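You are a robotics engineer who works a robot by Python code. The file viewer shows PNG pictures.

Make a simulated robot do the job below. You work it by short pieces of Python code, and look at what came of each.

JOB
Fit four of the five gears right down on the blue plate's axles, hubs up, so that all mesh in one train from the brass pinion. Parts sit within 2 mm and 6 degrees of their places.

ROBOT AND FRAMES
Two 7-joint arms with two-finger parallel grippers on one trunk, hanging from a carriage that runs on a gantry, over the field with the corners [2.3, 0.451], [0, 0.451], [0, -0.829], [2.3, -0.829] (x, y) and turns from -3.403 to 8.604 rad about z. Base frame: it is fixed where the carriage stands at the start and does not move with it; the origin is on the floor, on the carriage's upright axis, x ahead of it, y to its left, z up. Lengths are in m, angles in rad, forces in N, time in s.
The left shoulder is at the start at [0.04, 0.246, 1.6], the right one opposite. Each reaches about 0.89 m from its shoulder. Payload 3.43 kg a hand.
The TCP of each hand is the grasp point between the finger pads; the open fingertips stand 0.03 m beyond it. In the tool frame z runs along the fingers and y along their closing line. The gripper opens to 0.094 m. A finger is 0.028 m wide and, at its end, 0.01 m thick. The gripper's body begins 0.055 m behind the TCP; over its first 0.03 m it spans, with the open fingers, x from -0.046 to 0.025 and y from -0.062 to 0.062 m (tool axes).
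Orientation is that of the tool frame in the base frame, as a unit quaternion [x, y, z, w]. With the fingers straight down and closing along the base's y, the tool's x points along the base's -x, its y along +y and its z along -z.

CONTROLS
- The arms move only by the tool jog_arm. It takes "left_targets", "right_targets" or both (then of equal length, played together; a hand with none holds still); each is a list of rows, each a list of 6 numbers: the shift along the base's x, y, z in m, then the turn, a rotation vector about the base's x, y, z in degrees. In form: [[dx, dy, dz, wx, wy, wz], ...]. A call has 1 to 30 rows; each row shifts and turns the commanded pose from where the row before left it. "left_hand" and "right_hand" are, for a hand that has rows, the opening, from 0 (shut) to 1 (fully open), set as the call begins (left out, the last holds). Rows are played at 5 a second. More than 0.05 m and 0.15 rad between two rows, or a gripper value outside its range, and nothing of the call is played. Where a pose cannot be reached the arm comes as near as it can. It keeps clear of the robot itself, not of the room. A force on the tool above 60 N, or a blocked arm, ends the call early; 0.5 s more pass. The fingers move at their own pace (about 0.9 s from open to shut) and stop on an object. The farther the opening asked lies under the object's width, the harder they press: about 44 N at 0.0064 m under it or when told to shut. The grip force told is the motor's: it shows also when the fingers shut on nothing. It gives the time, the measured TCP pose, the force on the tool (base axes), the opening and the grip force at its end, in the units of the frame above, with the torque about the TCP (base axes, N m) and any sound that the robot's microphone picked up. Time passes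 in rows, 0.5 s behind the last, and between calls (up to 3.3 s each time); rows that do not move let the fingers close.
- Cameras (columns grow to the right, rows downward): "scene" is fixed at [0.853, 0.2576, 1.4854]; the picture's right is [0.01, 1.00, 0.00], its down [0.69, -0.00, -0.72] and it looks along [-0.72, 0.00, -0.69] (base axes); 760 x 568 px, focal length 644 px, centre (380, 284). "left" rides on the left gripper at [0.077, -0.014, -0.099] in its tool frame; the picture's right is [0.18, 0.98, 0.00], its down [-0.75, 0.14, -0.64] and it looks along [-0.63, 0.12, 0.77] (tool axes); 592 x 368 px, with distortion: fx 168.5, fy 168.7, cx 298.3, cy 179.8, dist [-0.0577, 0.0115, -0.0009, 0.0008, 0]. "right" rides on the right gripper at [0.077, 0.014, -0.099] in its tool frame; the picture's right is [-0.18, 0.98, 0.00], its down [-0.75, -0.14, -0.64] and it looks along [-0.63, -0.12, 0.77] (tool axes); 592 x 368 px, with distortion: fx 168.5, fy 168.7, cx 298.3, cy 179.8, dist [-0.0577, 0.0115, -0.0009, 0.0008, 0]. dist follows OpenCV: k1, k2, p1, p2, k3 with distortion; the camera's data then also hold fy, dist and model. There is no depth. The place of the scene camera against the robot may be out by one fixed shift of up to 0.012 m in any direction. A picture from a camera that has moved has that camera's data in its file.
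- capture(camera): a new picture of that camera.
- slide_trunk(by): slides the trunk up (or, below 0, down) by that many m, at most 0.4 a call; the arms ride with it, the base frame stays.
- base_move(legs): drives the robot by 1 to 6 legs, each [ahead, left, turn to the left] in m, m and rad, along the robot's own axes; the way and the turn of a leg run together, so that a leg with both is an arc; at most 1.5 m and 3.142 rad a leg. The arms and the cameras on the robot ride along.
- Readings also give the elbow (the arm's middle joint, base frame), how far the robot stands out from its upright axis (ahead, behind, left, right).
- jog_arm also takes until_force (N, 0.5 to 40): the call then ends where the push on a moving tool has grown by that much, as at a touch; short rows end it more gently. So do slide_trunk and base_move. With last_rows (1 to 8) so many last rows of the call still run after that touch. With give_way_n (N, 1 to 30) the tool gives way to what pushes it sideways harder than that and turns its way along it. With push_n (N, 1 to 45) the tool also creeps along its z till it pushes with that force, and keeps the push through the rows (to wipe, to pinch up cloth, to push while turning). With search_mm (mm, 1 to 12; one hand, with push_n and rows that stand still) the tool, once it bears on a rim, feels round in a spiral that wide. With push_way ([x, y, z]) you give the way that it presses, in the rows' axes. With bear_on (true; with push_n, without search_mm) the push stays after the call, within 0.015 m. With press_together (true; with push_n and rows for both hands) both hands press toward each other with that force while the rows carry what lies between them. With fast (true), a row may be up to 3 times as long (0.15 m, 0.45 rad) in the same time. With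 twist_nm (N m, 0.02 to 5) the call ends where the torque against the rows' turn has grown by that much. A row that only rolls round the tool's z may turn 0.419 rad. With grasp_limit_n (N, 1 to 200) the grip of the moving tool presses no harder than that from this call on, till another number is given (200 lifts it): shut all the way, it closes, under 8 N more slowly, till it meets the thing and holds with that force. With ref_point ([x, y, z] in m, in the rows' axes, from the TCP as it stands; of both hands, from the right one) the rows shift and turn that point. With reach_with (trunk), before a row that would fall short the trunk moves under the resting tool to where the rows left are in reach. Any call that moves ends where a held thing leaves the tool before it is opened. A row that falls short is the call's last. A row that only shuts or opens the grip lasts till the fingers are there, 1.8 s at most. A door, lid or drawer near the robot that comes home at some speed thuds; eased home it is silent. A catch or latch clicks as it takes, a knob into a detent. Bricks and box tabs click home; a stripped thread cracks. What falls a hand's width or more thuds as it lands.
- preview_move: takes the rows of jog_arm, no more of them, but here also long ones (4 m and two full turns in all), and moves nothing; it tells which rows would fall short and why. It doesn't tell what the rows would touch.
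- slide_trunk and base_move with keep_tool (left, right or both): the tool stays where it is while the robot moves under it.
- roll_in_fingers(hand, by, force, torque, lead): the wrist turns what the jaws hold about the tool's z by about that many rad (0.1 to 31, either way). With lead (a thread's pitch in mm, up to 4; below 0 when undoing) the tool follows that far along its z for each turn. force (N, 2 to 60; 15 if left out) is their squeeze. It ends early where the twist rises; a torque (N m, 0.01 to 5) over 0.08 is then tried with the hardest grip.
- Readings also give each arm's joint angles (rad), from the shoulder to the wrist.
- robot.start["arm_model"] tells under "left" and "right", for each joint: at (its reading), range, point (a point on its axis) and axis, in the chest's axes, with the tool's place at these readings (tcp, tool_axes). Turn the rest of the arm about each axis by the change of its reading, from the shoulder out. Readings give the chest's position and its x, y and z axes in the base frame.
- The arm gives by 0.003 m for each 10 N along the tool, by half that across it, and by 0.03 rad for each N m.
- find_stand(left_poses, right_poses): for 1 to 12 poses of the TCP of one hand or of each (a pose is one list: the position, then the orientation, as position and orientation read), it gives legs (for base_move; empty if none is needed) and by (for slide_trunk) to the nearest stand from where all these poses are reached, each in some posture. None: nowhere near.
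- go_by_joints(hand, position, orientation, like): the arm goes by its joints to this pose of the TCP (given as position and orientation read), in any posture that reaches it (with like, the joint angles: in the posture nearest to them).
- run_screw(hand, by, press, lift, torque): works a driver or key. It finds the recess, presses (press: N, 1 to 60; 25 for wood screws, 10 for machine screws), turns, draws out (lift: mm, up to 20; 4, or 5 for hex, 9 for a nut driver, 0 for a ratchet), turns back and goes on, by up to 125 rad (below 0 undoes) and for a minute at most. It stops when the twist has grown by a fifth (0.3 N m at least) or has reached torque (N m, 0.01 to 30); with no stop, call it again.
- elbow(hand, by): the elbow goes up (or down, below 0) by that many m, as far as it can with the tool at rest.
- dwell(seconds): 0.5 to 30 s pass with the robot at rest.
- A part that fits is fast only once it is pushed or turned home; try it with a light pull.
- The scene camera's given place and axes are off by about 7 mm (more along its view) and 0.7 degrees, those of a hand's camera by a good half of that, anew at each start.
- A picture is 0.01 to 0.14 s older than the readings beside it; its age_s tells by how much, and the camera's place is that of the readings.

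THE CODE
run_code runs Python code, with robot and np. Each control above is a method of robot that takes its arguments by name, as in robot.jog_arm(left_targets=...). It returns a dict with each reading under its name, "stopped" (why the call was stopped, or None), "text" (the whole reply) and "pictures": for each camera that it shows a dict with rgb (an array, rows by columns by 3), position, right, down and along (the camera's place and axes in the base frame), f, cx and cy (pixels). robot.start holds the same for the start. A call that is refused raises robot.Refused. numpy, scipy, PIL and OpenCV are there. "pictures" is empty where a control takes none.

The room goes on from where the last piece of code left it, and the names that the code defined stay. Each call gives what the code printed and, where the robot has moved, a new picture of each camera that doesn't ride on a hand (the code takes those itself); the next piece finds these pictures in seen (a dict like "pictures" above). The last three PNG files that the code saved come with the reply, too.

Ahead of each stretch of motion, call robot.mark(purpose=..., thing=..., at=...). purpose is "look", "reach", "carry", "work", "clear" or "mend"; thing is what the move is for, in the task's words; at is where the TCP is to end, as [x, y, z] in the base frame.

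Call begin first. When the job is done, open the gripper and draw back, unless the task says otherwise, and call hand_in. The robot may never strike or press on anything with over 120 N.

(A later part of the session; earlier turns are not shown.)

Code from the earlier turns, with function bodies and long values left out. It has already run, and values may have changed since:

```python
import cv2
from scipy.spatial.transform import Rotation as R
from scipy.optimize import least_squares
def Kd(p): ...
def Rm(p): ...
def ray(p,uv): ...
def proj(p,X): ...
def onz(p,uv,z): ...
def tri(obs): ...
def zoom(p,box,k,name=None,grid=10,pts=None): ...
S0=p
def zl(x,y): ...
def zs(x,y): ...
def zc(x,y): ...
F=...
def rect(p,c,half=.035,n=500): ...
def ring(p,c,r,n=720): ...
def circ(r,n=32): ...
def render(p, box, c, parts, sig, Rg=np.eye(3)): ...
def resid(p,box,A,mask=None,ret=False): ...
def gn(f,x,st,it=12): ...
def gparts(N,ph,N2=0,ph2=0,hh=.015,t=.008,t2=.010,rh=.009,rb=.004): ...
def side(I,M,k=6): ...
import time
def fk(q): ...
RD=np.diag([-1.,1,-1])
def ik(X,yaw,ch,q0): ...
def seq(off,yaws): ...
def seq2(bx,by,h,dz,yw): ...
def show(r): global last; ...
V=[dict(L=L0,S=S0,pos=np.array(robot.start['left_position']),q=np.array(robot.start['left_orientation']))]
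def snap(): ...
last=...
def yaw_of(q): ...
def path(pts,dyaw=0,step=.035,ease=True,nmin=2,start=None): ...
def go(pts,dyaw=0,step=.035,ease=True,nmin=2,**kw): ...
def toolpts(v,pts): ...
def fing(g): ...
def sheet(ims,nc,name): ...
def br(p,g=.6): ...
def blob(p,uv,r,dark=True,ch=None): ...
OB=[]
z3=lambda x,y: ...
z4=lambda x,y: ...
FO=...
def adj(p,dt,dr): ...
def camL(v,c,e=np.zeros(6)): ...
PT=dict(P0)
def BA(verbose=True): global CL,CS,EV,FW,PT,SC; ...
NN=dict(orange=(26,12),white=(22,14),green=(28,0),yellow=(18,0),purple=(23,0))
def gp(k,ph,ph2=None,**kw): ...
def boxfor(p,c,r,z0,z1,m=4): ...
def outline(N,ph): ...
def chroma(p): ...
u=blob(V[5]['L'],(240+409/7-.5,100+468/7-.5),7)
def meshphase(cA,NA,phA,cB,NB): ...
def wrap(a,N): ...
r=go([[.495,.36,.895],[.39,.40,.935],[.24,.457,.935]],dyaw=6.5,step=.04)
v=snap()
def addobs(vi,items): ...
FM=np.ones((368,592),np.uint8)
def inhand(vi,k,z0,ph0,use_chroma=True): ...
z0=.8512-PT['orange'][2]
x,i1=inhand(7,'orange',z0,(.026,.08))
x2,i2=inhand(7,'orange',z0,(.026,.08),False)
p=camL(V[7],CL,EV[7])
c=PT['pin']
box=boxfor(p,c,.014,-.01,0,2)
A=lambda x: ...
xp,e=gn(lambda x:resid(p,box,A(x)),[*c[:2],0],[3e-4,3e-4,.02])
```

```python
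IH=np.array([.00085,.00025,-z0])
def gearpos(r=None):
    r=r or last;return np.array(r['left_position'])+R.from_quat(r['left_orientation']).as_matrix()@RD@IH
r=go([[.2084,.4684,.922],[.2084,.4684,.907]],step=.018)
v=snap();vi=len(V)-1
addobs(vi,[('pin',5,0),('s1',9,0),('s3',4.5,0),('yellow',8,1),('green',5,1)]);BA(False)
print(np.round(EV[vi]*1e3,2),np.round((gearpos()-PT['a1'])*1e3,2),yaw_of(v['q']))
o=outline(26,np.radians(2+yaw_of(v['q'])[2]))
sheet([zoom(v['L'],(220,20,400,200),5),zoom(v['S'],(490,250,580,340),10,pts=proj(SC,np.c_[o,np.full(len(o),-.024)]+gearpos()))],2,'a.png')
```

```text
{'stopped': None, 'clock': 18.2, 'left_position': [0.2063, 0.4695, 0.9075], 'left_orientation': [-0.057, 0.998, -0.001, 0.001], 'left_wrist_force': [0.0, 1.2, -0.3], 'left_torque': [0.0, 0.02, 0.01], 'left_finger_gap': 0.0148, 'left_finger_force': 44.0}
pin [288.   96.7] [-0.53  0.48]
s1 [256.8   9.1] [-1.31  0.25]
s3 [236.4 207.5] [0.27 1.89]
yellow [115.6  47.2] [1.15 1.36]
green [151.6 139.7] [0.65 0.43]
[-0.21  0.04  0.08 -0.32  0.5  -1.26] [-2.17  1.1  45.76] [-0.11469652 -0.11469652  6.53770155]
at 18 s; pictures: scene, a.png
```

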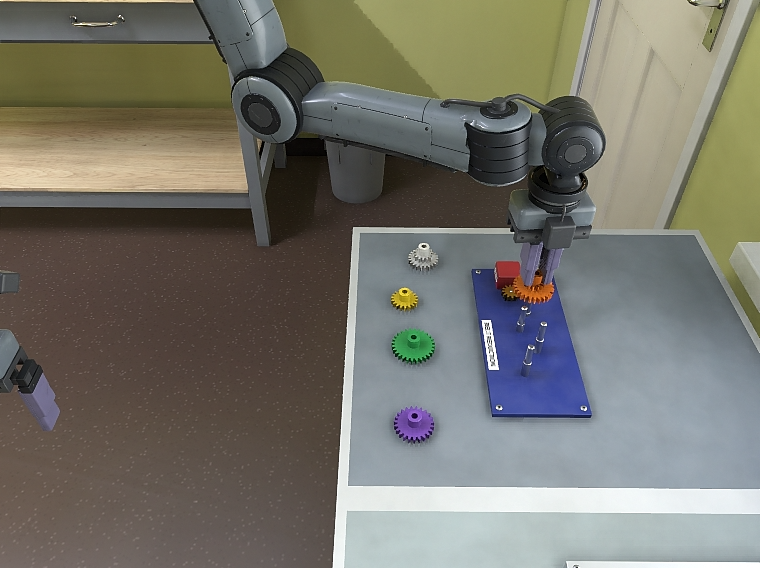

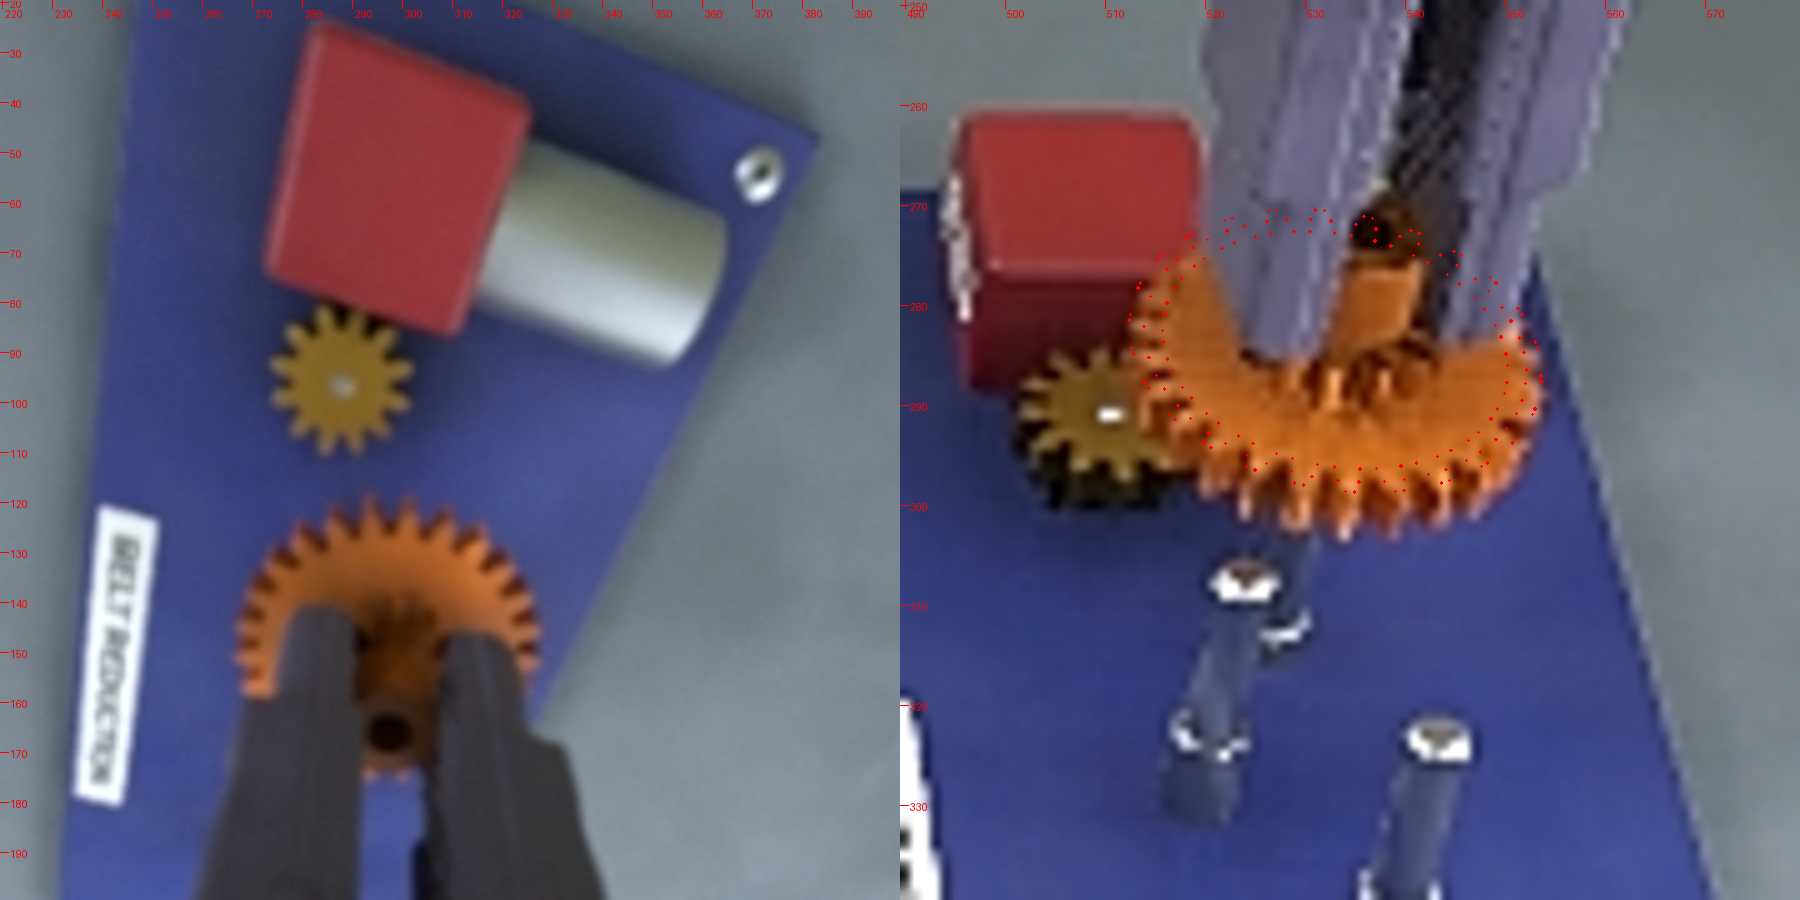

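```python
r=robot.jog_arm(left_targets=[[.0012,-.0007,-.005,0,0,0],[.0006,-.0003,-.004,0,0,0],[0,0,-.002,0,0,0]]);show(r)
print(np.round((gearpos()-PT['a1'])*1e3,2))
```

```text
{'stopped': None, 'clock': 19.1, 'left_position': [0.2088, 0.4668, 0.8941], 'left_orientation': [-0.057, 0.998, -0.001, 0.001], 'left_wrist_force': [-0.6, 0.0, -0.6], 'left_torque': [0.01, -0.01, -0.04], 'left_finger_gap': 0.0148, 'left_finger_force': 44.0}
[ 0.33 -1.6  32.36]
at 19 s; pictures: scene
```

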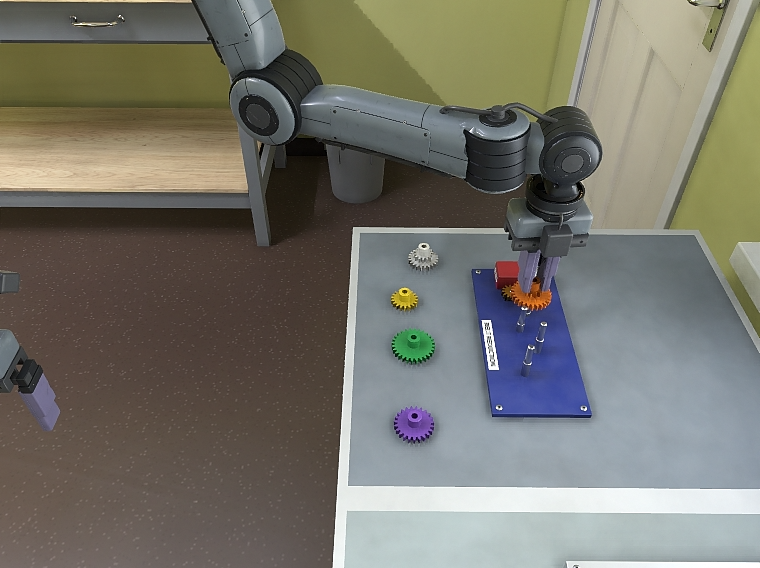

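```python
v=snap();vi=len(V)-1
for w in V: print(np.round(R.from_quat(w['q']).inv().apply(w['L']['position']-w['pos'])*1e3,2),w['L']['position'],w['L']['along'])
addobs(vi,[('pin',5,0),('s1',9,0),('yellow',8,1),('green',5,1)]);BA()
sheet([zoom(v['L'],(220,20,400,200),5),zoom(v['S'],(490,250,580,340),10,pts=proj(SC,np.c_[o,np.full(len(o),-.024)]+gearpos()))],2,'a.png')
```

```text
[ 77.4  -16.1  -98.37] [0.1362 0.3134 1.2417] [ 0.6307  0.1178 -0.767 ]
[ 76.9  -15.2  -98.57] [0.1362 0.3127 1.2416] [ 0.6313  0.1197 -0.7663]
[  76.3   -14.4  -100.27] [0.1364 0.3131 1.0522] [ 0.6303  0.1181 -0.7674]
[ 77.09 -15.3  -97.79] [0.2746 0.3289 1.0236] [ 0.6282  0.1182 -0.769 ]
[ 77.39 -14.8  -97.79] [0.4201 0.3462 0.9825] [ 0.6277  0.118  -0.7695]
[ 78.19 -12.9  -98.49] [0.4172 0.347  0.9497] [ 0.6299  0.1174 -0.7678]
[ 78.09 -12.9  -98.39] [0.4174 0.3471 0.9499] [ 0.6301  0.1179 -0.7675]
[ 78.04 -14.4  -99.12] [0.1646 0.4352 1.0324] [ 0.6146  0.1885 -0.7661]
[ 75.61 -15.17 -97.91] [0.1327 0.446  1.0053] [ 0.6144  0.1885 -0.7661]
[  78.    -14.1  -100.02] [0.1327 0.4441 0.994 ] [ 0.6135  0.1875 -0.7671]
pin [289.6  98.5] [-0.21 -1.93]
s1 out
yellow [104.7  45.6] [-1.43 -2.32]
green [146.  143.5] [-0.59 -1.23]
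rms 0.7916206259979405
CL [-0.9  1.1  7.1 -1.7  2.9  5.3] [0.5 0.3 1.  1.8 1.5 1.6] CS [-7.8  2.5 -4.2  2.4 -4.3 10.6] FW [13.8  0.6 29.8]
a1 [209.1 468.5 840.9] [0.5 0.4 1.1]
a2 [240.  454.  850.7] [0.5 0.4 1. ]
a3 [277.8 471.9 860.6] [0.5 0.5 1. ]
a4 [317.7 448.6 860.6] [0.5 0.4 1. ]
green [267.1 304.2 820.3] [0.4 0.3 1. ]
orange [495.2 361.4 830.8] [0.4 0.3 1. ]
pin [176.2 449.6 820.1] [0.5 0.4 1.2]
purple [394.2 301.1 820.5] [0.5 0.4 1. ]
s1 [120.7 407.7 808.4] [0.5 0.5 1.1]
s3 [371.6 408.7 808.4] [0.5 0.4 1. ]
s4 [372.  514.4 808.3] [0.6 0.6 1.1]
white [ 87.  325.6 830.9] [0.6 0.5 1. ]
yellow [178.4 294.1 820.1] [0.4 0.4 1. ]
0 [ 0.25  0.28  0.04  1.71 -1.69  0.05]
1 [-0.13 -0.12  0.05 -0.57  0.51  0.46]
2 [ 0.01 -0.12 -0.45 -0.72  0.19  0.46]
3 [-0.27  0.29  0.38  0.77  0.17  0.58]
4 [ 0.88  0.09  0.24  0.18 -0.97  0.01]
5 [-0.27 -0.47 -0.22 -0.45  0.48 -0.25]
7 [-0.12 -0.13 -0.12 -0.18  0.76 -0.49]
8 [-0.44 -0.04  0.07 -0.54  0.88 -1.47]
9 [ 0.82  0.23  0.04  0.45 -1.02  0.29]
out (8, 's3') [-0.11 -1.31]
[np.float64(37.91), np.float64(34.12), np.float64(41.81), np.float64(46.12)]
at 19 s; pictures: a.png
```

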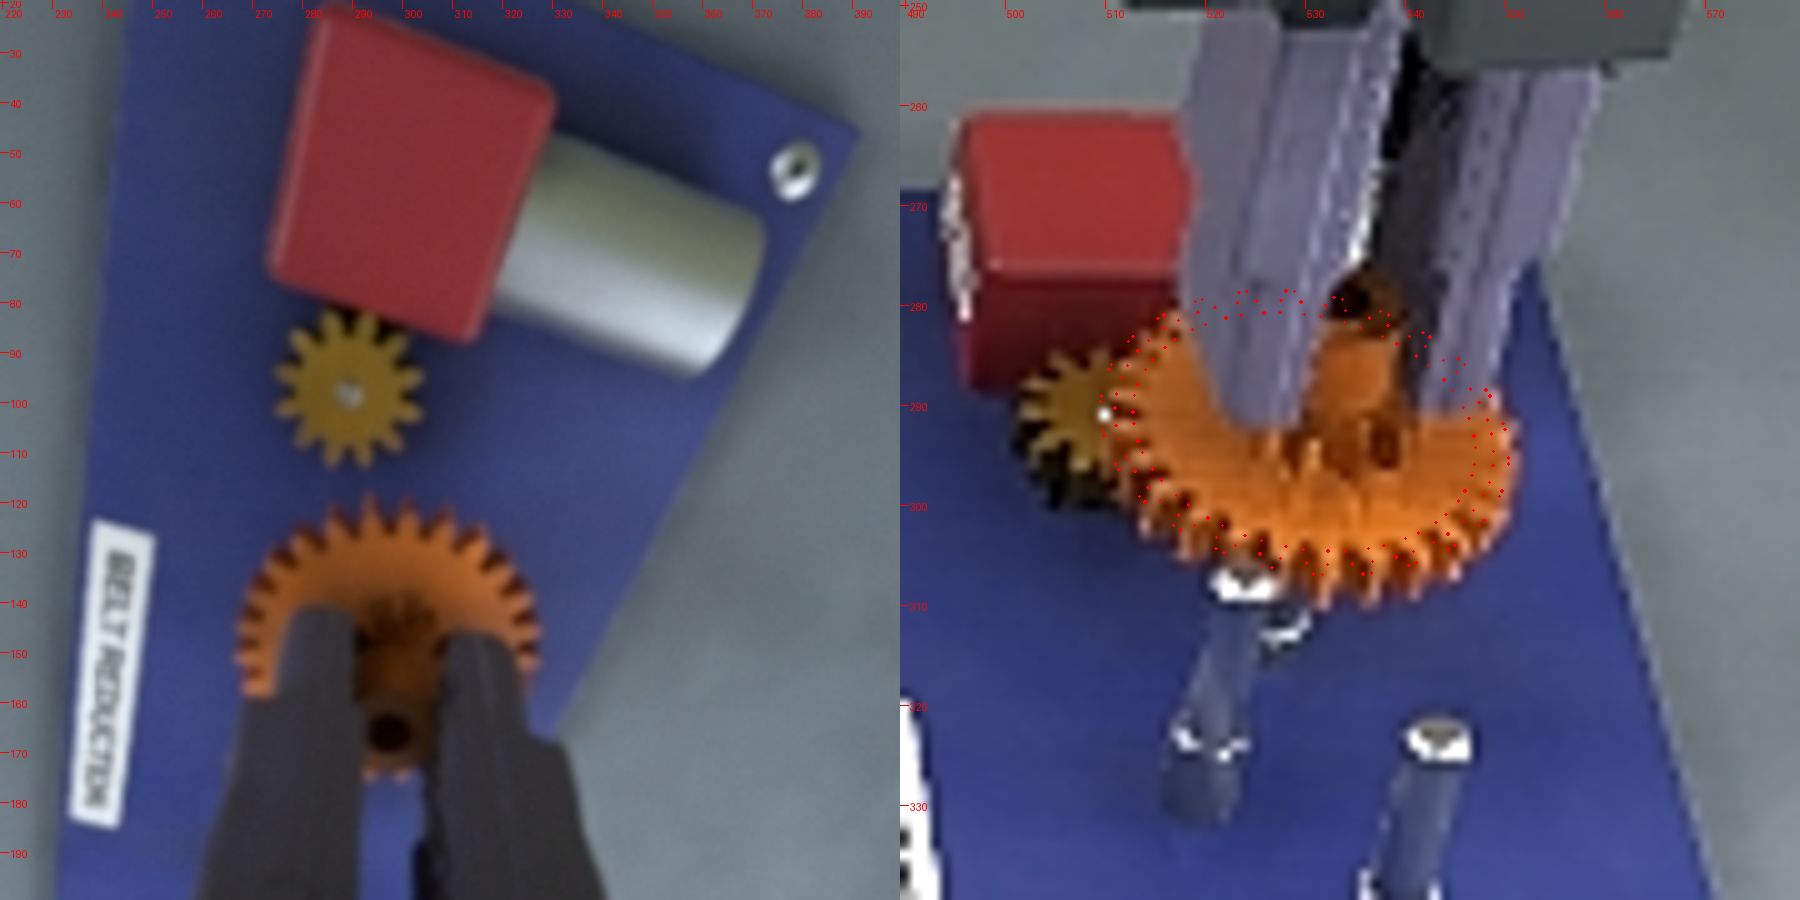

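```python
cm={2:(.2127,.3273,.9519),3:(.35,.344,.925),4:(.4957,.3608,.8845),5:(.4934,.361,.8491),6:(.4934,.361,.8491),7:(.2383,.458,.9329),8:(.206,.4682,.9065),9:(.2078,.4672,.8955)}
for i,c in cm.items(): V[i]['cmd']=np.array(c);V[i]['seg']=0
CMD=np.array(cm[9]);SEG=0
def jog(rows,**kw):
    global CMD,SEG
    r=robot.jog_arm(left_targets=[list(map(float,x)) for x in rows],**kw);show(r)
    CMD=CMD+np.array(rows)[:,:3].sum(0)
    if r['stopped'] or 'push_n' in kw or 'give_way_n' in kw: SEG+=1
    extra=[l for l in r['text'].split('\n') if l.split(':')[0] not in robot.start]
    if extra:print(extra)
    return r
def go(pts,dyaw=0,step=.035,ease=True,nmin=2,start=None,**kw): return jog(path(pts,dyaw,step,ease,nmin,start),**kw)
def snap():
    r=robot.capture(camera='left');s=robot.capture(camera='scene')
    V.append(dict(L=r['pictures']['left'],S=s['pictures']['scene'],pos=np.array(last['left_position']),q=np.array(last['left_orientation']),cmd=CMD.copy(),seg=SEG));return V[-1]
TN=np.array([.0772,-.0143,-.0987]);RN=R.from_matrix([R.from_quat(w['q']).as_matrix().T@Rm(w['L']).T for w in V]).mean()
def pose(vi,e=None):
    e=EV.get(vi,np.zeros(6)) if e is None else e
    return V[vi]['pos']+e[:3],R.from_rotvec(e[3:])*R.from_quat(V[vi]['q'])
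def cam(vi,cl=None,e=None):
    cl=CL if cl is None else cl;t,Rt=pose(vi,e);q=dict(V[vi]['L'])
    q['position']=t+Rt.apply(TN+cl[:3]);q['right'],q['down'],q['along']=(Rt*R.from_rotvec(cl[3:])*RN).as_matrix().T;return q
def BA(verbose=True):
    global CL,CS,SC,PT,EV,FW
    names=sorted({o[1] for o in OB});vs=sorted({o[0] for o in OB if o[0]!='S'}|{len(V)-1})
    RC={v:R.from_matrix(Rm(V[v]['L']).T).inv() for v in vs}
    grp={v:[o for o in OB if o[0]==v] for v in vs+['S']};grp={v:g for v,g in grp.items() if g}
    def un(x): return x[:6],x[6:12],x[12:15],{k:x[15+3*i:18+3*i] for i,k in enumerate(names)},{v:x[15+3*len(names)+6*i:21+3*len(names)+6*i] for i,v in enumerate(vs)}
    cache={}
    def per(v,cl,e):
        key=(v,cl.tobytes(),e.tobytes())
        if key not in cache:
            t,Rt=pose(v,e);cache[key]=(t,Rt,cam(v,cl,e),np.r_[e[:3]/.0008,e[3:]/.0015,(t+Rt.apply(TN)-V[v]['L']['position'])/.0007,(Rt*RN*RC[v]).as_rotvec()/.001])
        return cache[key]
    def f(x):
        cl,cs_,fw,P,E=un(x);D={v:per(v,cl,E[v]) for v in vs};C={v:D[v][2] for v in vs};C['S']=adj(S0,cs_[:3],cs_[3:])
        r=[((proj(C[v],np.array([P[o[1]] for o in g]))-[o[2] for o in g])/np.array([o[3] for o in g])[:,None]).ravel() for v,g in grp.items()]
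        for v,c,g,sx,sy,uv,s in FO:
            X=D[v][0]+D[v][1].apply([sx*fw[0],sy*(g/2+fw[1]),fw[2]]);r.append((proj(C['S' if c=='S' else v],X)[0]-uv)/s)
        r+=[cl[:3]/.003,cl[3:]/.006,cs_[:3]/.007,cs_[3:]/.012,(fw-[.0135,0,.03])/[.001,.001,.0007]]+[D[v][3] for v in vs]
        for a,b in zip(vs,vs[1:]):
            if 'cmd' in V[a] and V[a]['seg']==V[b]['seg']:
                d=V[b]['cmd']-V[a]['cmd'];r.append((D[b][0]-D[a][0]-d)/(.0003+.003*np.linalg.norm(d)))
        r.append(np.array([P['yellow'][2]-P['green'][2],P['purple'][2]-P['green'][2],P['white'][2]-P['orange'][2],P['a3'][2]-P['a4'][2],P['s1'][2]-P['s3'][2],P['s3'][2]-P['s4'][2],P['a1'][2]+P['a3'][2]-2*P['a2'][2]])/.0003)
        return np.concatenate(r)
    x0=np.r_[CL,CS,FW,np.concatenate([PT[k] for k in names]),np.concatenate([EV.get(v,np.zeros(6)) for v in vs])]
    s=least_squares(f,x0,x_scale=1e-3,loss='soft_l1',f_scale=1.5,ftol=1e-4,max_nfev=15)
    CL,CS,FW,P,EV=un(s.x);PT.update(P);SC=adj(S0,CS[:3],CS[3:])
    if verbose:
        print('rms',np.sqrt(np.mean(s.fun**2)),'CL',np.round(CL*1e3,1),'CS',np.round(CS*1e3,1),'FW',np.round(FW*1e3,1))
        print({k:np.round(P[k]*1e3,1).tolist() for k in names})
        for i,o in enumerate(sum(grp.values(),[])):
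            e=s.fun[2*i:2*i+2]
            if np.abs(e).max()>2:print('out',o[:2],np.round(e*o[3],2))
        print([float(round(np.linalg.norm((PT[a]-PT[b])[:2])*1000,2)) for a,b in [('pin','a1'),('a1','a2'),('a2','a3'),('a3','a4')]])
    for v in (vs if verbose==2 else vs[-1:]):
        t,Rt=pose(v);print('view',v,np.round(t*1e3,2),np.round(yaw_of(Rt.as_quat()),2),'minus cmd',np.round((t-V[v].get('cmd',t))*1e3,2))
OB[:]=[(o[0],o[1],o[2],.7 if o[1][0]=='s' else o[3]) for o in OB]
EV={};t0=time.time();BA(2);print(time.time()-t0)
def inhand(vi,k,z0,ph0,use_chroma=False):
    p=cam(vi);t,Rt=pose(vi);Rg=Rt.as_matrix()@RD
    q=chroma(p) if use_chroma else p
    H=.032 if NN[k][1] else .022
    box=boxfor(p,t+[0,0,-z0],NN[k][0]*.001+.002,-H,-H+.008);m=FM[box[1]:box[3],box[0]:box[2]]
    A=lambda x:np.delete(render(q,box,t+Rg@[x[0],x[1],-z0],gp(k,x[2],x[3]),x[4],Rg),[-3,-4],2)
    x,e=gn(lambda x:resid(q,box,A(x),m),[0,0,ph0[0],ph0[1],1.3 if use_chroma else .9],[3e-4,3e-4,.015,.03,.1],20)
    u=blob(p,proj(p,t+Rg@[x[0],x[1],-z0])[0],6);b=Rg.T@(onz(p,u,t[2]-z0)-t)
    print('in hand mm',np.round(x[:2]*1e3,2),'phase',np.degrees(x[2:4]).round(1),'sig',x[4].round(2),'rms',round(e,2),'bore',np.round(b*1e3,2))
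    o=outline(NN[k][0],x[2]);pts=proj(p,(np.vstack([np.c_[o,np.full(len(o),-H+.008)],np.c_[circ(.0041),np.zeros(32)]])+[x[0],x[1],-z0])@Rg.T+t)
    return x,zoom(br(p,.8),box,12,pts=pts)
z0=pose(5)[0][2]-PT['orange'][2]
x,i1=inhand(9,'orange',z0,(.03,.07));IH=np.r_[x[:2],-z0]
def gearpos(vi=None):
    t,Rt=pose(len(V)-1 if vi is None else vi);return t+Rt.as_matrix()@RD@IH
print(np.round((gearpos()-PT['a1'])*1e3,2))
```

```text
rms 0.5721399071377867 CL [-1.1  0.7  6.9 -2.   2.   4.8] CS [-8.1  1.3 -4.7  3.7 -4.3  9.9] FW [13.8  0.6 29.7]
{'a1': [209.4, 468.3, 841.0], 'a2': [240.1, 453.9, 851.0], 'a3': [277.9, 471.8, 860.9], 'a4': [317.8, 448.6, 860.9], 'green': [267.3, 304.2, 820.6], 'orange': [495.4, 361.1, 831.2], 'pin': [176.6, 449.4, 820.2], 'purple': [394.4, 301.1, 820.8], 's1': [121.0, 407.4, 808.6], 's3': [371.8, 408.6, 808.6], 's4': [372.2, 514.3, 808.6], 'white': [87.4, 325.5, 831.3], 'yellow': [178.7, 294.0, 820.5]}
out (8, 's3') [-0.07 -1.48]
[37.84, 33.95, 41.82, 46.13]
view 0 [ 213.9   328.7  1143.06] [-0.03 -0.   -0.03] minus cmd [0. 0. 0.]
view 1 [ 212.96  327.25 1142.97] [ 0.07  0.01 -0.04] minus cmd [0. 0. 0.]
view 2 [213.49 327.34 952.29] [-0.04  0.05 -0.02] minus cmd [0.79 0.04 0.39]
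view 3 [350.96 343.84 925.22] [-0.03  0.22  0.01] minus cmd [ 0.96 -0.16  0.22]
view 4 [497.32 360.57 884.98] [-0.03  0.23 -0.01] minus cmd [ 1.62 -0.23  0.48]
view 5 [494.56 360.69 849.77] [-0.08  0.13 -0.01] minus cmd [ 1.16 -0.31  0.67]
view 7 [239.5  457.87 933.4 ] [-0.14 -0.07  6.54] minus cmd [ 1.2  -0.13  0.5 ]
view 8 [207.08 468.53 906.83] [-0.17 -0.09  6.6 ] minus cmd [1.08 0.33 0.33]
view 9 [208.73 467.25 895.58] [-0.19 -0.05  6.57] minus cmd [0.93 0.05 0.08]
3.6492788791656494
in hand mm [ 0.81 -0.17] phase [2.2 1.3] sig 1.18 rms 7.09 bore [  0.52   0.02 -18.55]
[ 0.21 -1.17 35.99]
at 19 s; pictures: none, as the robot has not moved
```

```python
for k,uv in dict(a1=zs(457,443),a2=zs(372,577),a3=zs(599,770),a4=zs(451,1047)).items():
    o_,d_=ray(SC,uv);print(k,'shoulder',np.round(o_+d_*(PT[k][0]-o_[0])/d_[0],4))
rows=[[-.0001,.00105,-.0015,0,0,0]]+[[0,0,-.002,0,0,0]]*3+[[0,0,-.004,0,0,0]]*4+[[0,0,-.002,0,0,0]]*4+[[0,0,-.001,0,0,0]]*5
r=jog(rows,until_force=7);print(CMD)
v=snap()
sheet([zoom(v['L'],(240,70,360,190),7),zoom(v['S'],(490,265,580,355),10)],2,'a.png')
```

```text
a1 shoulder [0.2094 0.4702 0.8109]
a2 shoulder [0.2401 0.4538 0.8207]
a3 shoulder [0.2779 0.4718 0.8305]
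a4 shoulder [0.3178 0.4489 0.8309]
{'stopped': "stopped in row 5 (left hand): the force on the tool changed by as much as was asked; the commanded pose now lies on the row's line, as far along as the tool got", 'clock': 20.6, 'left_position': [0.2074, 0.4697, 0.8928], 'left_orientation': [-0.057, 0.998, -0.001, 0.0], 'left_wrist_force': [-0.6, 0.5, -1.0], 'left_torque': [0.0, 0.03, -0.02], 'left_finger_gap': 0.0148, 'left_finger_force': 44.5}
["left joints allow a turn about the tool's z of: [3.142, -5.411]", "stopped in row 5 (left hand): the force on the tool changed by as much as was asked; the commanded pose now lies on the row's line, as far along as the tool got"]
[0.2077  0.46825 0.859  ]
at 21 s; pictures: scene, a.png
```

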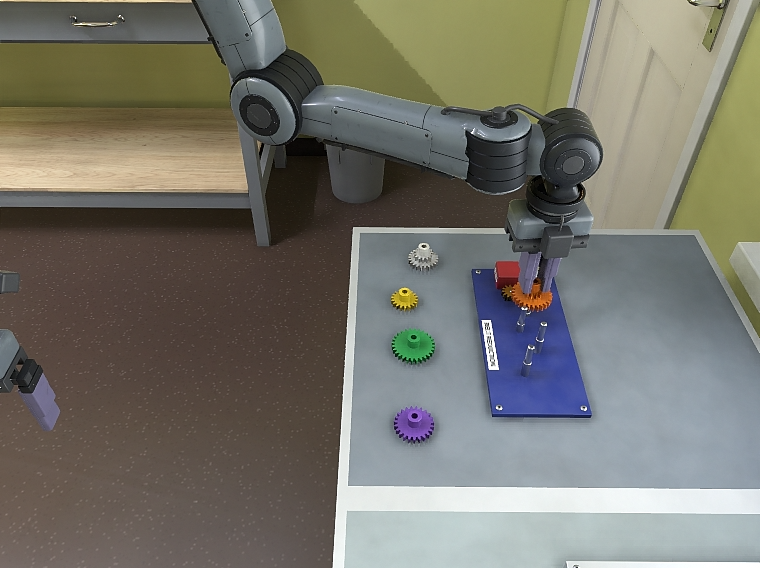

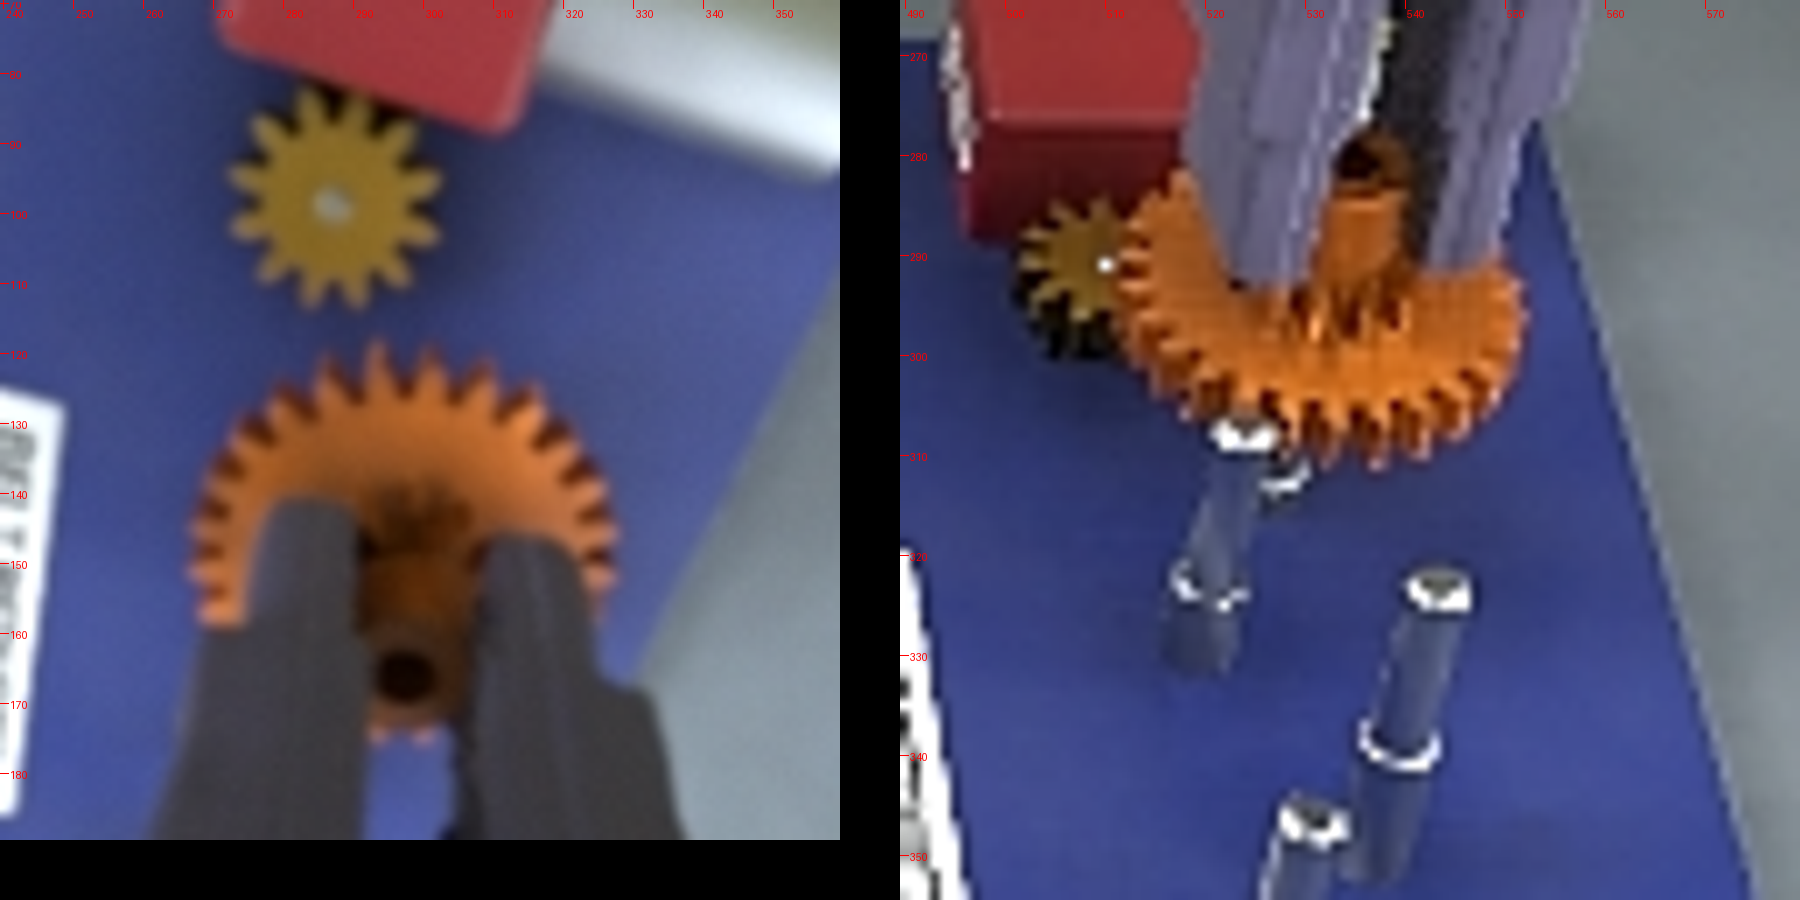

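```python
vi=len(V)-1
addobs(vi,[('pin',5,0),('yellow',8,1),('green',5,1)]);BA()
x,i1=inhand(vi,'orange',z0,(.03,.07));print(np.round((gearpos()-PT['a1'])*1e3,2))
ims=[]
for w in(7,8,9,10):
    p=dict(SC);p['rgb']=V[w]['S']['rgb'];c=gearpos(w);box=boxfor(p,c,.028,-.032,-.024,3)
    u=proj(p,c-[0,0,.024])[0];yy,xx=np.mgrid[box[1]:box[3],box[0]:box[2]]
    m=(yy>u[1]+2)&(np.hypot(xx-524,yy-309)>5)&(np.hypot(xx-510,yy-293)>11)
    A=lambda x:render(p,box,np.r_[x[:2],c[2]],gp('orange',x[2],x[2]+.03),.5)
    x,e=gn(lambda x:resid(p,box,A(x),m),[*c[:2],.15],[3e-4,3e-4,.015]);print(w,np.round((x[:2]-c[:2])*1e3,2),np.degrees(x[2]),e)
ims=[]
for p in (cam(2),cam(7),SC):
    c=PT['a1'];u=proj(p,c-[0,0,.015])[0].astype(int)
    ims.append(zoom(p,(u[0]-16,u[1]-16,u[0]+16,u[1]+16),18,pts=proj(p,np.vstack([np.c_[circ(.0025,16),np.zeros(16)],np.c_[circ(.004),np.full(32,-.0015)],np.c_[circ(.005),np.full(32,-.03)]])+c)))
sheet(ims,3,'a.png')
```

```text
pin [287.  99.] [-0.67  0.15]
yellow [100.2  45.5] [0.54 0.86]
green [143.4 144.5] [0.44 0.5 ]
rms 0.579301999768405 CL [-1.1  0.8  6.9 -1.8  2.1  4.9] CS [-7.9  1.4 -4.8  3.6 -4.1 10. ] FW [13.8  0.6 29.7]
{'a1': [209.3, 468.3, 841.0], 'a2': [240.1, 453.9, 850.9], 'a3': [277.9, 471.8, 860.9], 'a4': [317.8, 448.6, 860.9], 'green': [267.3, 304.2, 820.5], 'orange': [495.4, 361.1, 831.2], 'pin': [176.5, 449.4, 820.1], 'purple': [394.4, 301.0, 820.7], 's1': [121.0, 407.4, 808.5], 's3': [371.8, 408.6, 808.5], 's4': [372.2, 514.3, 808.5], 'white': [87.3, 325.5, 831.3], 'yellow': [178.6, 294.0, 820.4]}
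out (8, 's3') [-0.07 -1.46]
[37.92, 33.97, 41.83, 46.13]
view 10 [208.15 469.17 893.42] [-0.22  0.    6.59] minus cmd [ 0.45  0.92 34.42]
in hand mm [ 0.87 -0.14] phase [2.2 1.7] sig 1.08 rms 8.4 bore [  0.53   0.04 -18.55]
[-0.34  0.72 33.9 ]
7 [1.44 0.2 ] 9.018446056764368 9.07324852750507
8 [1.77 0.77] 8.585994884932495 10.662360109075358
9 [2.04 0.76] 8.352431158913964 9.580457609355927
10 [2.19 0.02] 8.522047764506336 10.293702906570891
at 21 s; pictures: a.png
```

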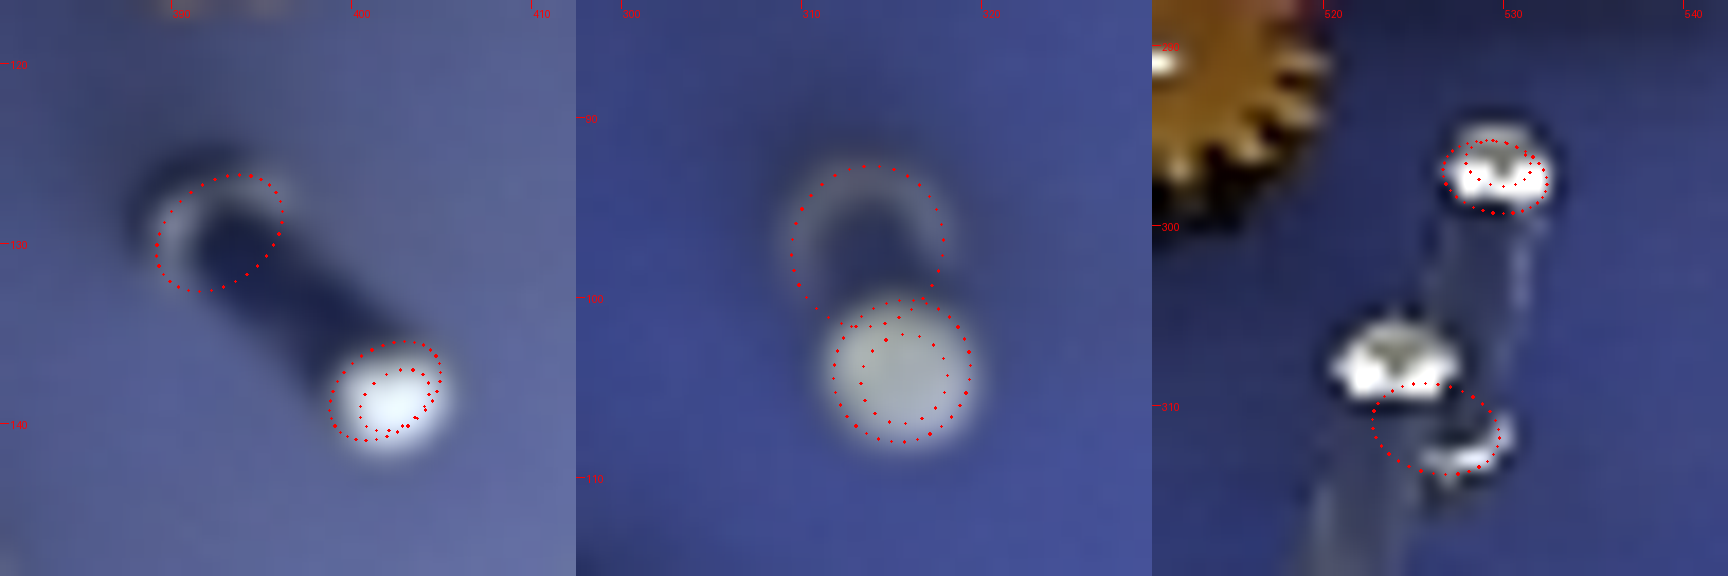

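```python
CMD=pose(vi)[0]-[.00105,0,.0003];V[vi]['cmd']=CMD.copy()
rows=[[0,0,-.001,0,0,0]]*5+[[0,0,-.002,0,0,0]]*2+[[0,0,-.004,0,0,0]]*3+[[0,0,-.002,0,0,0]]*4+[[0,0,-.001,0,0,0]]*4
r=jog(rows,until_force=12);print(CMD)
v=snap()
sheet([zoom(v['L'],(240,70,360,190),7),zoom(v['S'],(490,265,580,355),10)],2,'a.png')
```

```text
{'stopped': "stopped in row 6 (left hand): the force on the tool changed by as much as was asked; the commanded pose now lies on the row's line, as far along as the tool got", 'clock': 22.3, 'left_position': [0.2077, 0.4685, 0.8924], 'left_orientation': [-0.057, 0.998, -0.001, 0.0], 'left_wrist_force': [-0.6, -0.3, 0.8], 'left_torque': [-0.01, 0.05, 0.01], 'left_finger_gap': 0.0148, 'left_finger_force': 44.1}
["left joints allow a turn about the tool's z of: [3.142, -5.411]", "stopped in row 6 (left hand): the force on the tool changed by as much as was asked; the commanded pose now lies on the row's line, as far along as the tool got"]
[0.20710472 0.46917162 0.8601151 ]
at 22 s; pictures: scene, a.png
```

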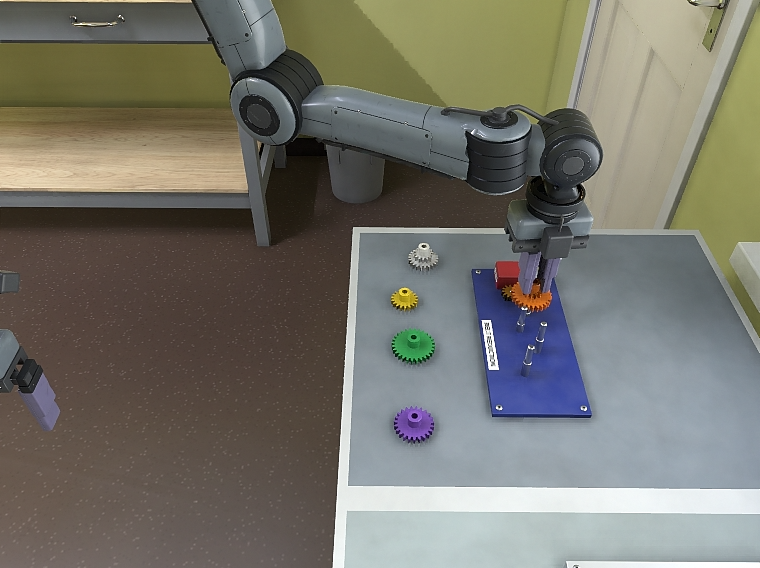

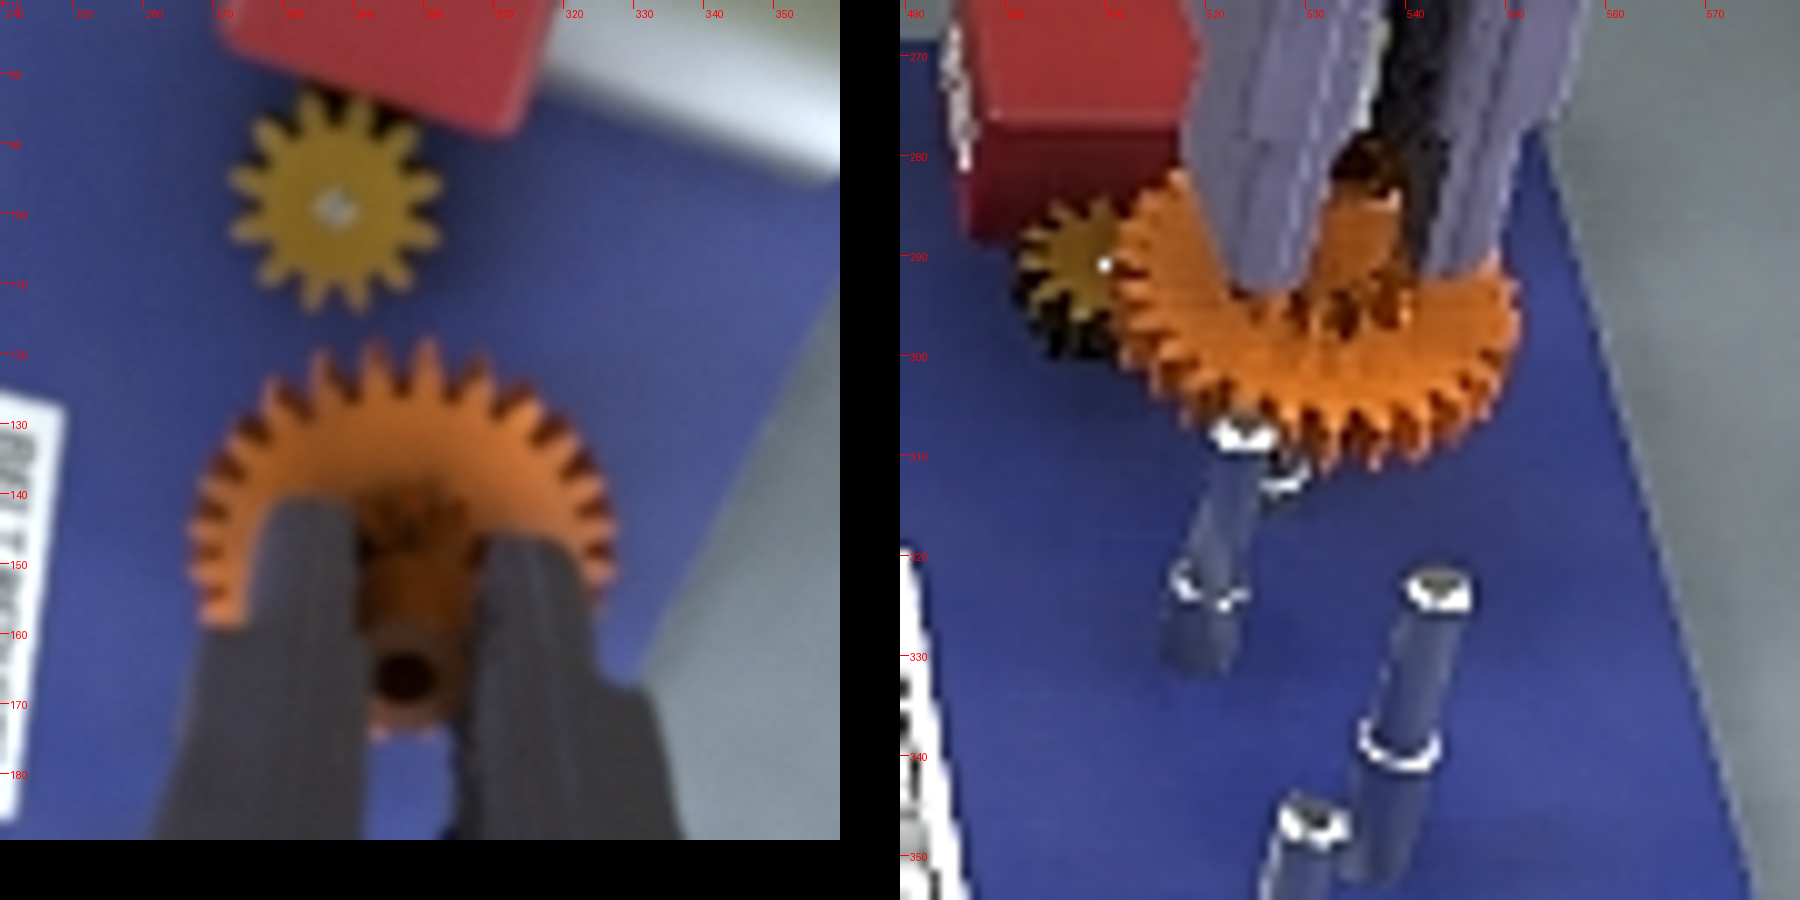

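```python
robot.mark(purpose='work',thing='orange gear',at=[0.2082,0.4686,0.863])
r=jog([[0]*6]*3,push_n=10,search_mm=2)
v=snap()
sheet([zoom(v['L'],(240,70,360,190),7),zoom(v['S'],(490,265,580,355),10)],2,'a.png')
```

```text
{'stopped': 'stopped in row 3 (left hand): it sank and bears again, or is held from two sides; the commanded pose is now the measured one', 'clock': 26.4, 'left_position': [0.2051, 0.4682, 0.8645], 'left_orientation': [-0.052, 0.999, 0.0, 0.006], 'left_wrist_force': [-0.8, 0.1, 0.2], 'left_torque': [0.02, -0.03, -0.01], 'left_finger_gap': 0.0149, 'left_finger_force': 43.7}
['left_mean force: [-1.57, -1.66, 3.69]', 'right_mean force: [0.01, 0.02, -0.09]', "left joints allow a turn about the tool's z of: [4.363, -6.283]", 'the left tool went since the first touch: [-0.0009, -0.0008, -0.0281]', 'stopped in row 3 (left hand): it sank and bears again, or is held from two sides; the commanded pose is now the measured one']
at 26 s; pictures: scene, a.png
```

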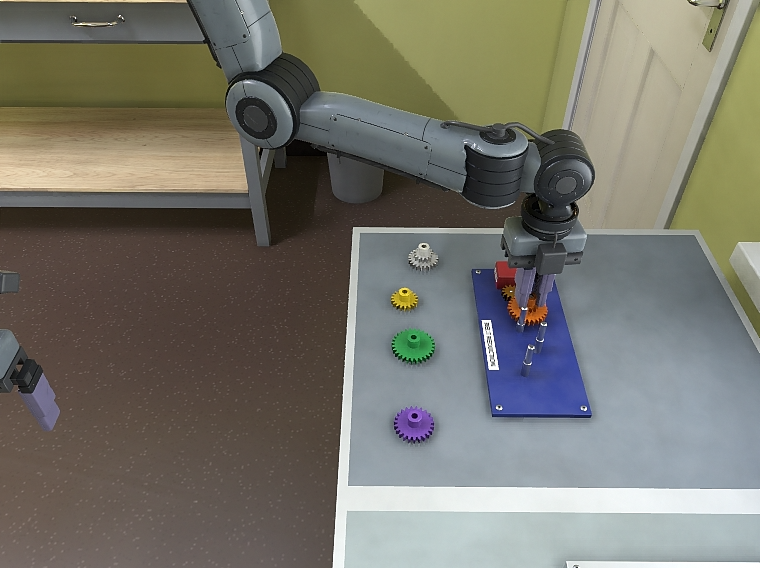

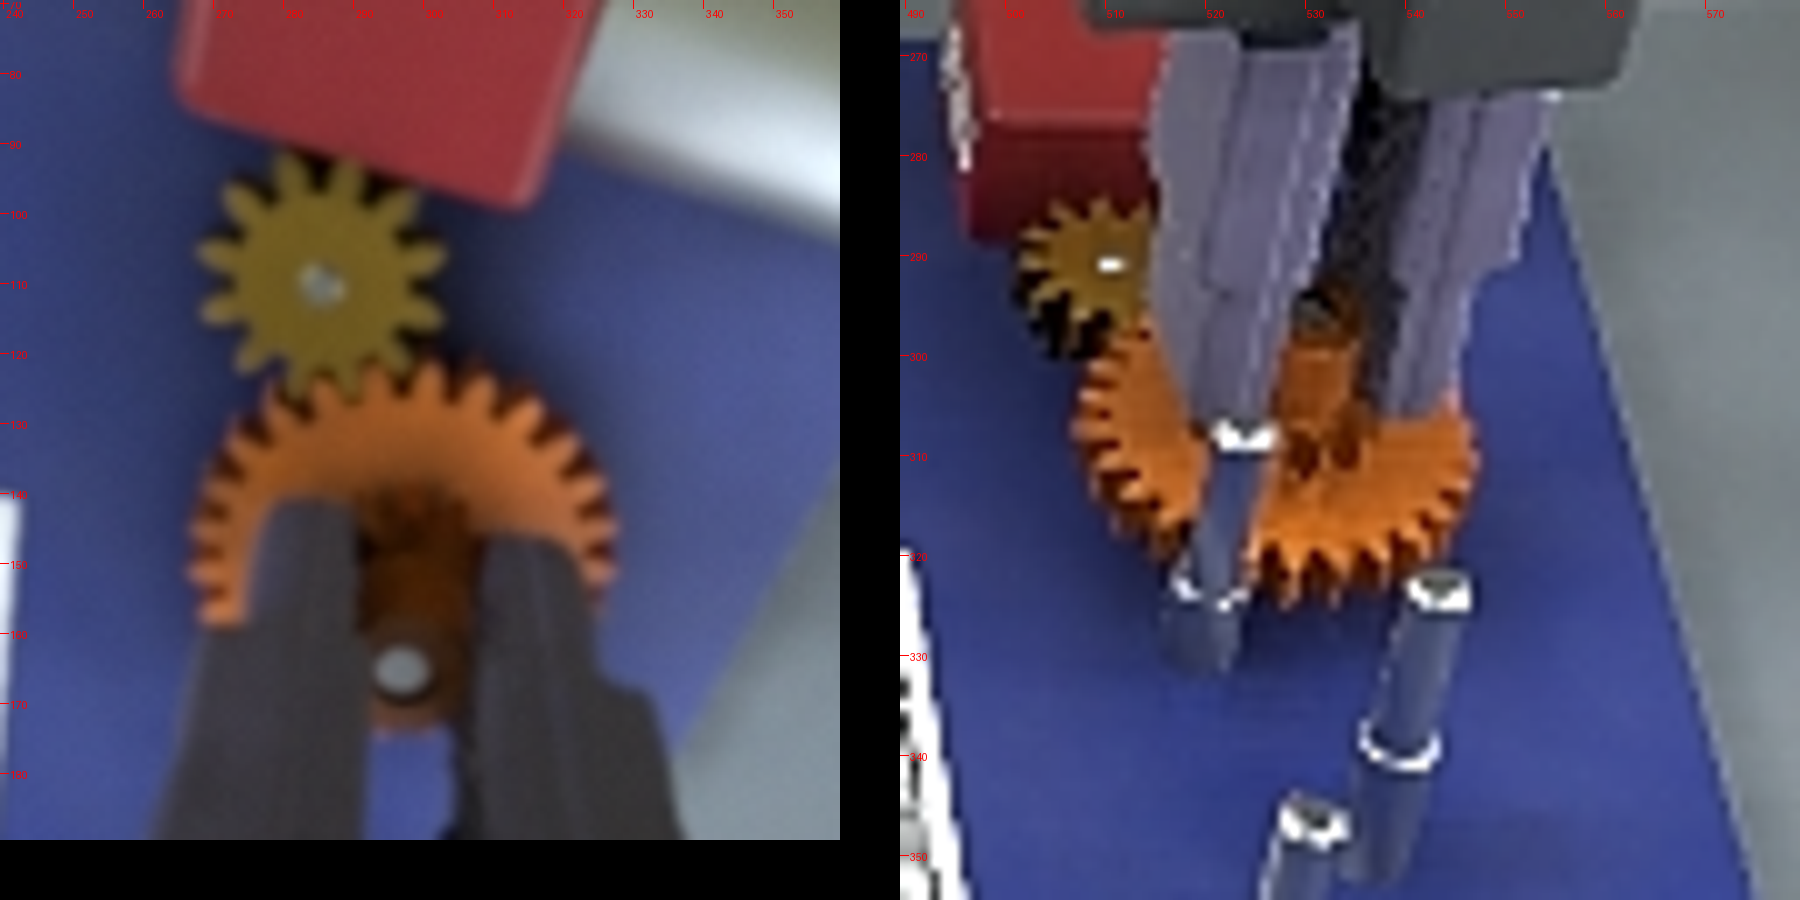

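```python
addobs(11,[('pin',5,0),('yellow',8,1),('green',5,1)])
vi=len(V)-1
addobs(vi,[('pin',6,0),('yellow',9,1),('green',6,1)])
u=blob(V[vi]['L'],(297,165),5.5,False);print(u);OB.append((vi,'a1',u,.3));BA(2)
x,i1=inhand(vi,'orange',z0,(.03,.07))
for w in(9,10,11,12):
    t,Rt=pose(w);print(w,np.round((t+Rt.as_matrix()@RD@(IH-[0,0,.02])-PT['a1'])*1e3,2))
```

```text
pin [287.5  99.4] [-0.54 -1.88]
yellow [99.7 45.7] [-1.52 -2.54]
green [143.1 144.9] [-0.69 -1.39]
pin [285.4 110.3] [-1.23 -0.13]
yellow [57.8 49.8] [-1.93  0.21]
green [125.3 161. ] [-0.96  0.49]
[296.71894413 165.24545911]
rms 0.5896176892956003 CL [-1.1  0.8  6.8 -1.3  2.3  4.3] CS [-7.9  1.8 -4.9  3.3 -3.9 10.6] FW [13.8  0.6 29.7]
{'a1': [209.3, 468.1, 841.4], 'a2': [240.0, 453.7, 851.1], 'a3': [277.8, 471.7, 860.8], 'a4': [317.7, 448.5, 860.9], 'green': [267.2, 304.1, 820.6], 'orange': [495.3, 361.1, 831.2], 'pin': [176.3, 449.1, 820.0], 'purple': [394.3, 301.0, 820.8], 's1': [120.8, 407.2, 808.5], 's3': [371.7, 408.5, 808.5], 's4': [372.0, 514.2, 808.5], 'white': [87.3, 325.3, 831.3], 'yellow': [178.5, 293.8, 820.5]}
out (8, 's3') [-0.08 -1.42]
[38.05, 33.89, 41.84, 46.14]
view 0 [ 213.87  328.71 1143.09] [-0.02  0.   -0.03] minus cmd [0. 0. 0.]
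view 1 [ 212.94  327.27 1143.  ] [ 0.07  0.02 -0.04] minus cmd [0. 0. 0.]
view 2 [213.39 327.27 952.32] [-0.04  0.05 -0.02] minus cmd [ 0.69 -0.03  0.42]
view 3 [350.9  343.84 925.22] [-0.03  0.22  0.02] minus cmd [ 0.9  -0.16  0.22]
view 4 [497.27 360.6  884.96] [-0.03  0.23 -0.01] minus cmd [ 1.57 -0.2   0.46]
view 5 [494.5  360.7  849.73] [-0.08  0.13 -0.01] minus cmd [ 1.1  -0.3   0.63]
view 7 [239.38 457.77 933.27] [-0.14 -0.07  6.54] minus cmd [ 1.08 -0.23  0.37]
view 8 [206.87 468.43 906.68] [-0.17 -0.08  6.6 ] minus cmd [0.87 0.23 0.18]
view 9 [208.51 467.13 895.42] [-0.19 -0.04  6.58] minus cmd [ 0.71 -0.07 -0.08]
view 10 [207.95 469.04 893.4 ] [-0.23  0.01  6.59] minus cmd [ 0.84 -0.13  0.28]
view 11 [208.1  468.56 892.64] [-0.17  0.08  6.57] minus cmd [ 1.   -0.61 32.53]
view 12 [206.48 467.96 864.15] [ 0.03 -0.71  6.  ] minus cmd [-0.62 -1.21  4.03]
in hand mm [-3.46 -1.51] phase [-15.   -6.1] sig 4.68 rms 12.64 bore [ -8.59  -5.86 -18.45]
9 [ 0.08 -1.14 15.46]
10 [-0.51  0.74 13.44]
11 [-0.4   0.3  12.68]
12 [ -1.51  -0.15 -15.8 ]
at 26 s; pictures: none, as the robot has not moved
```

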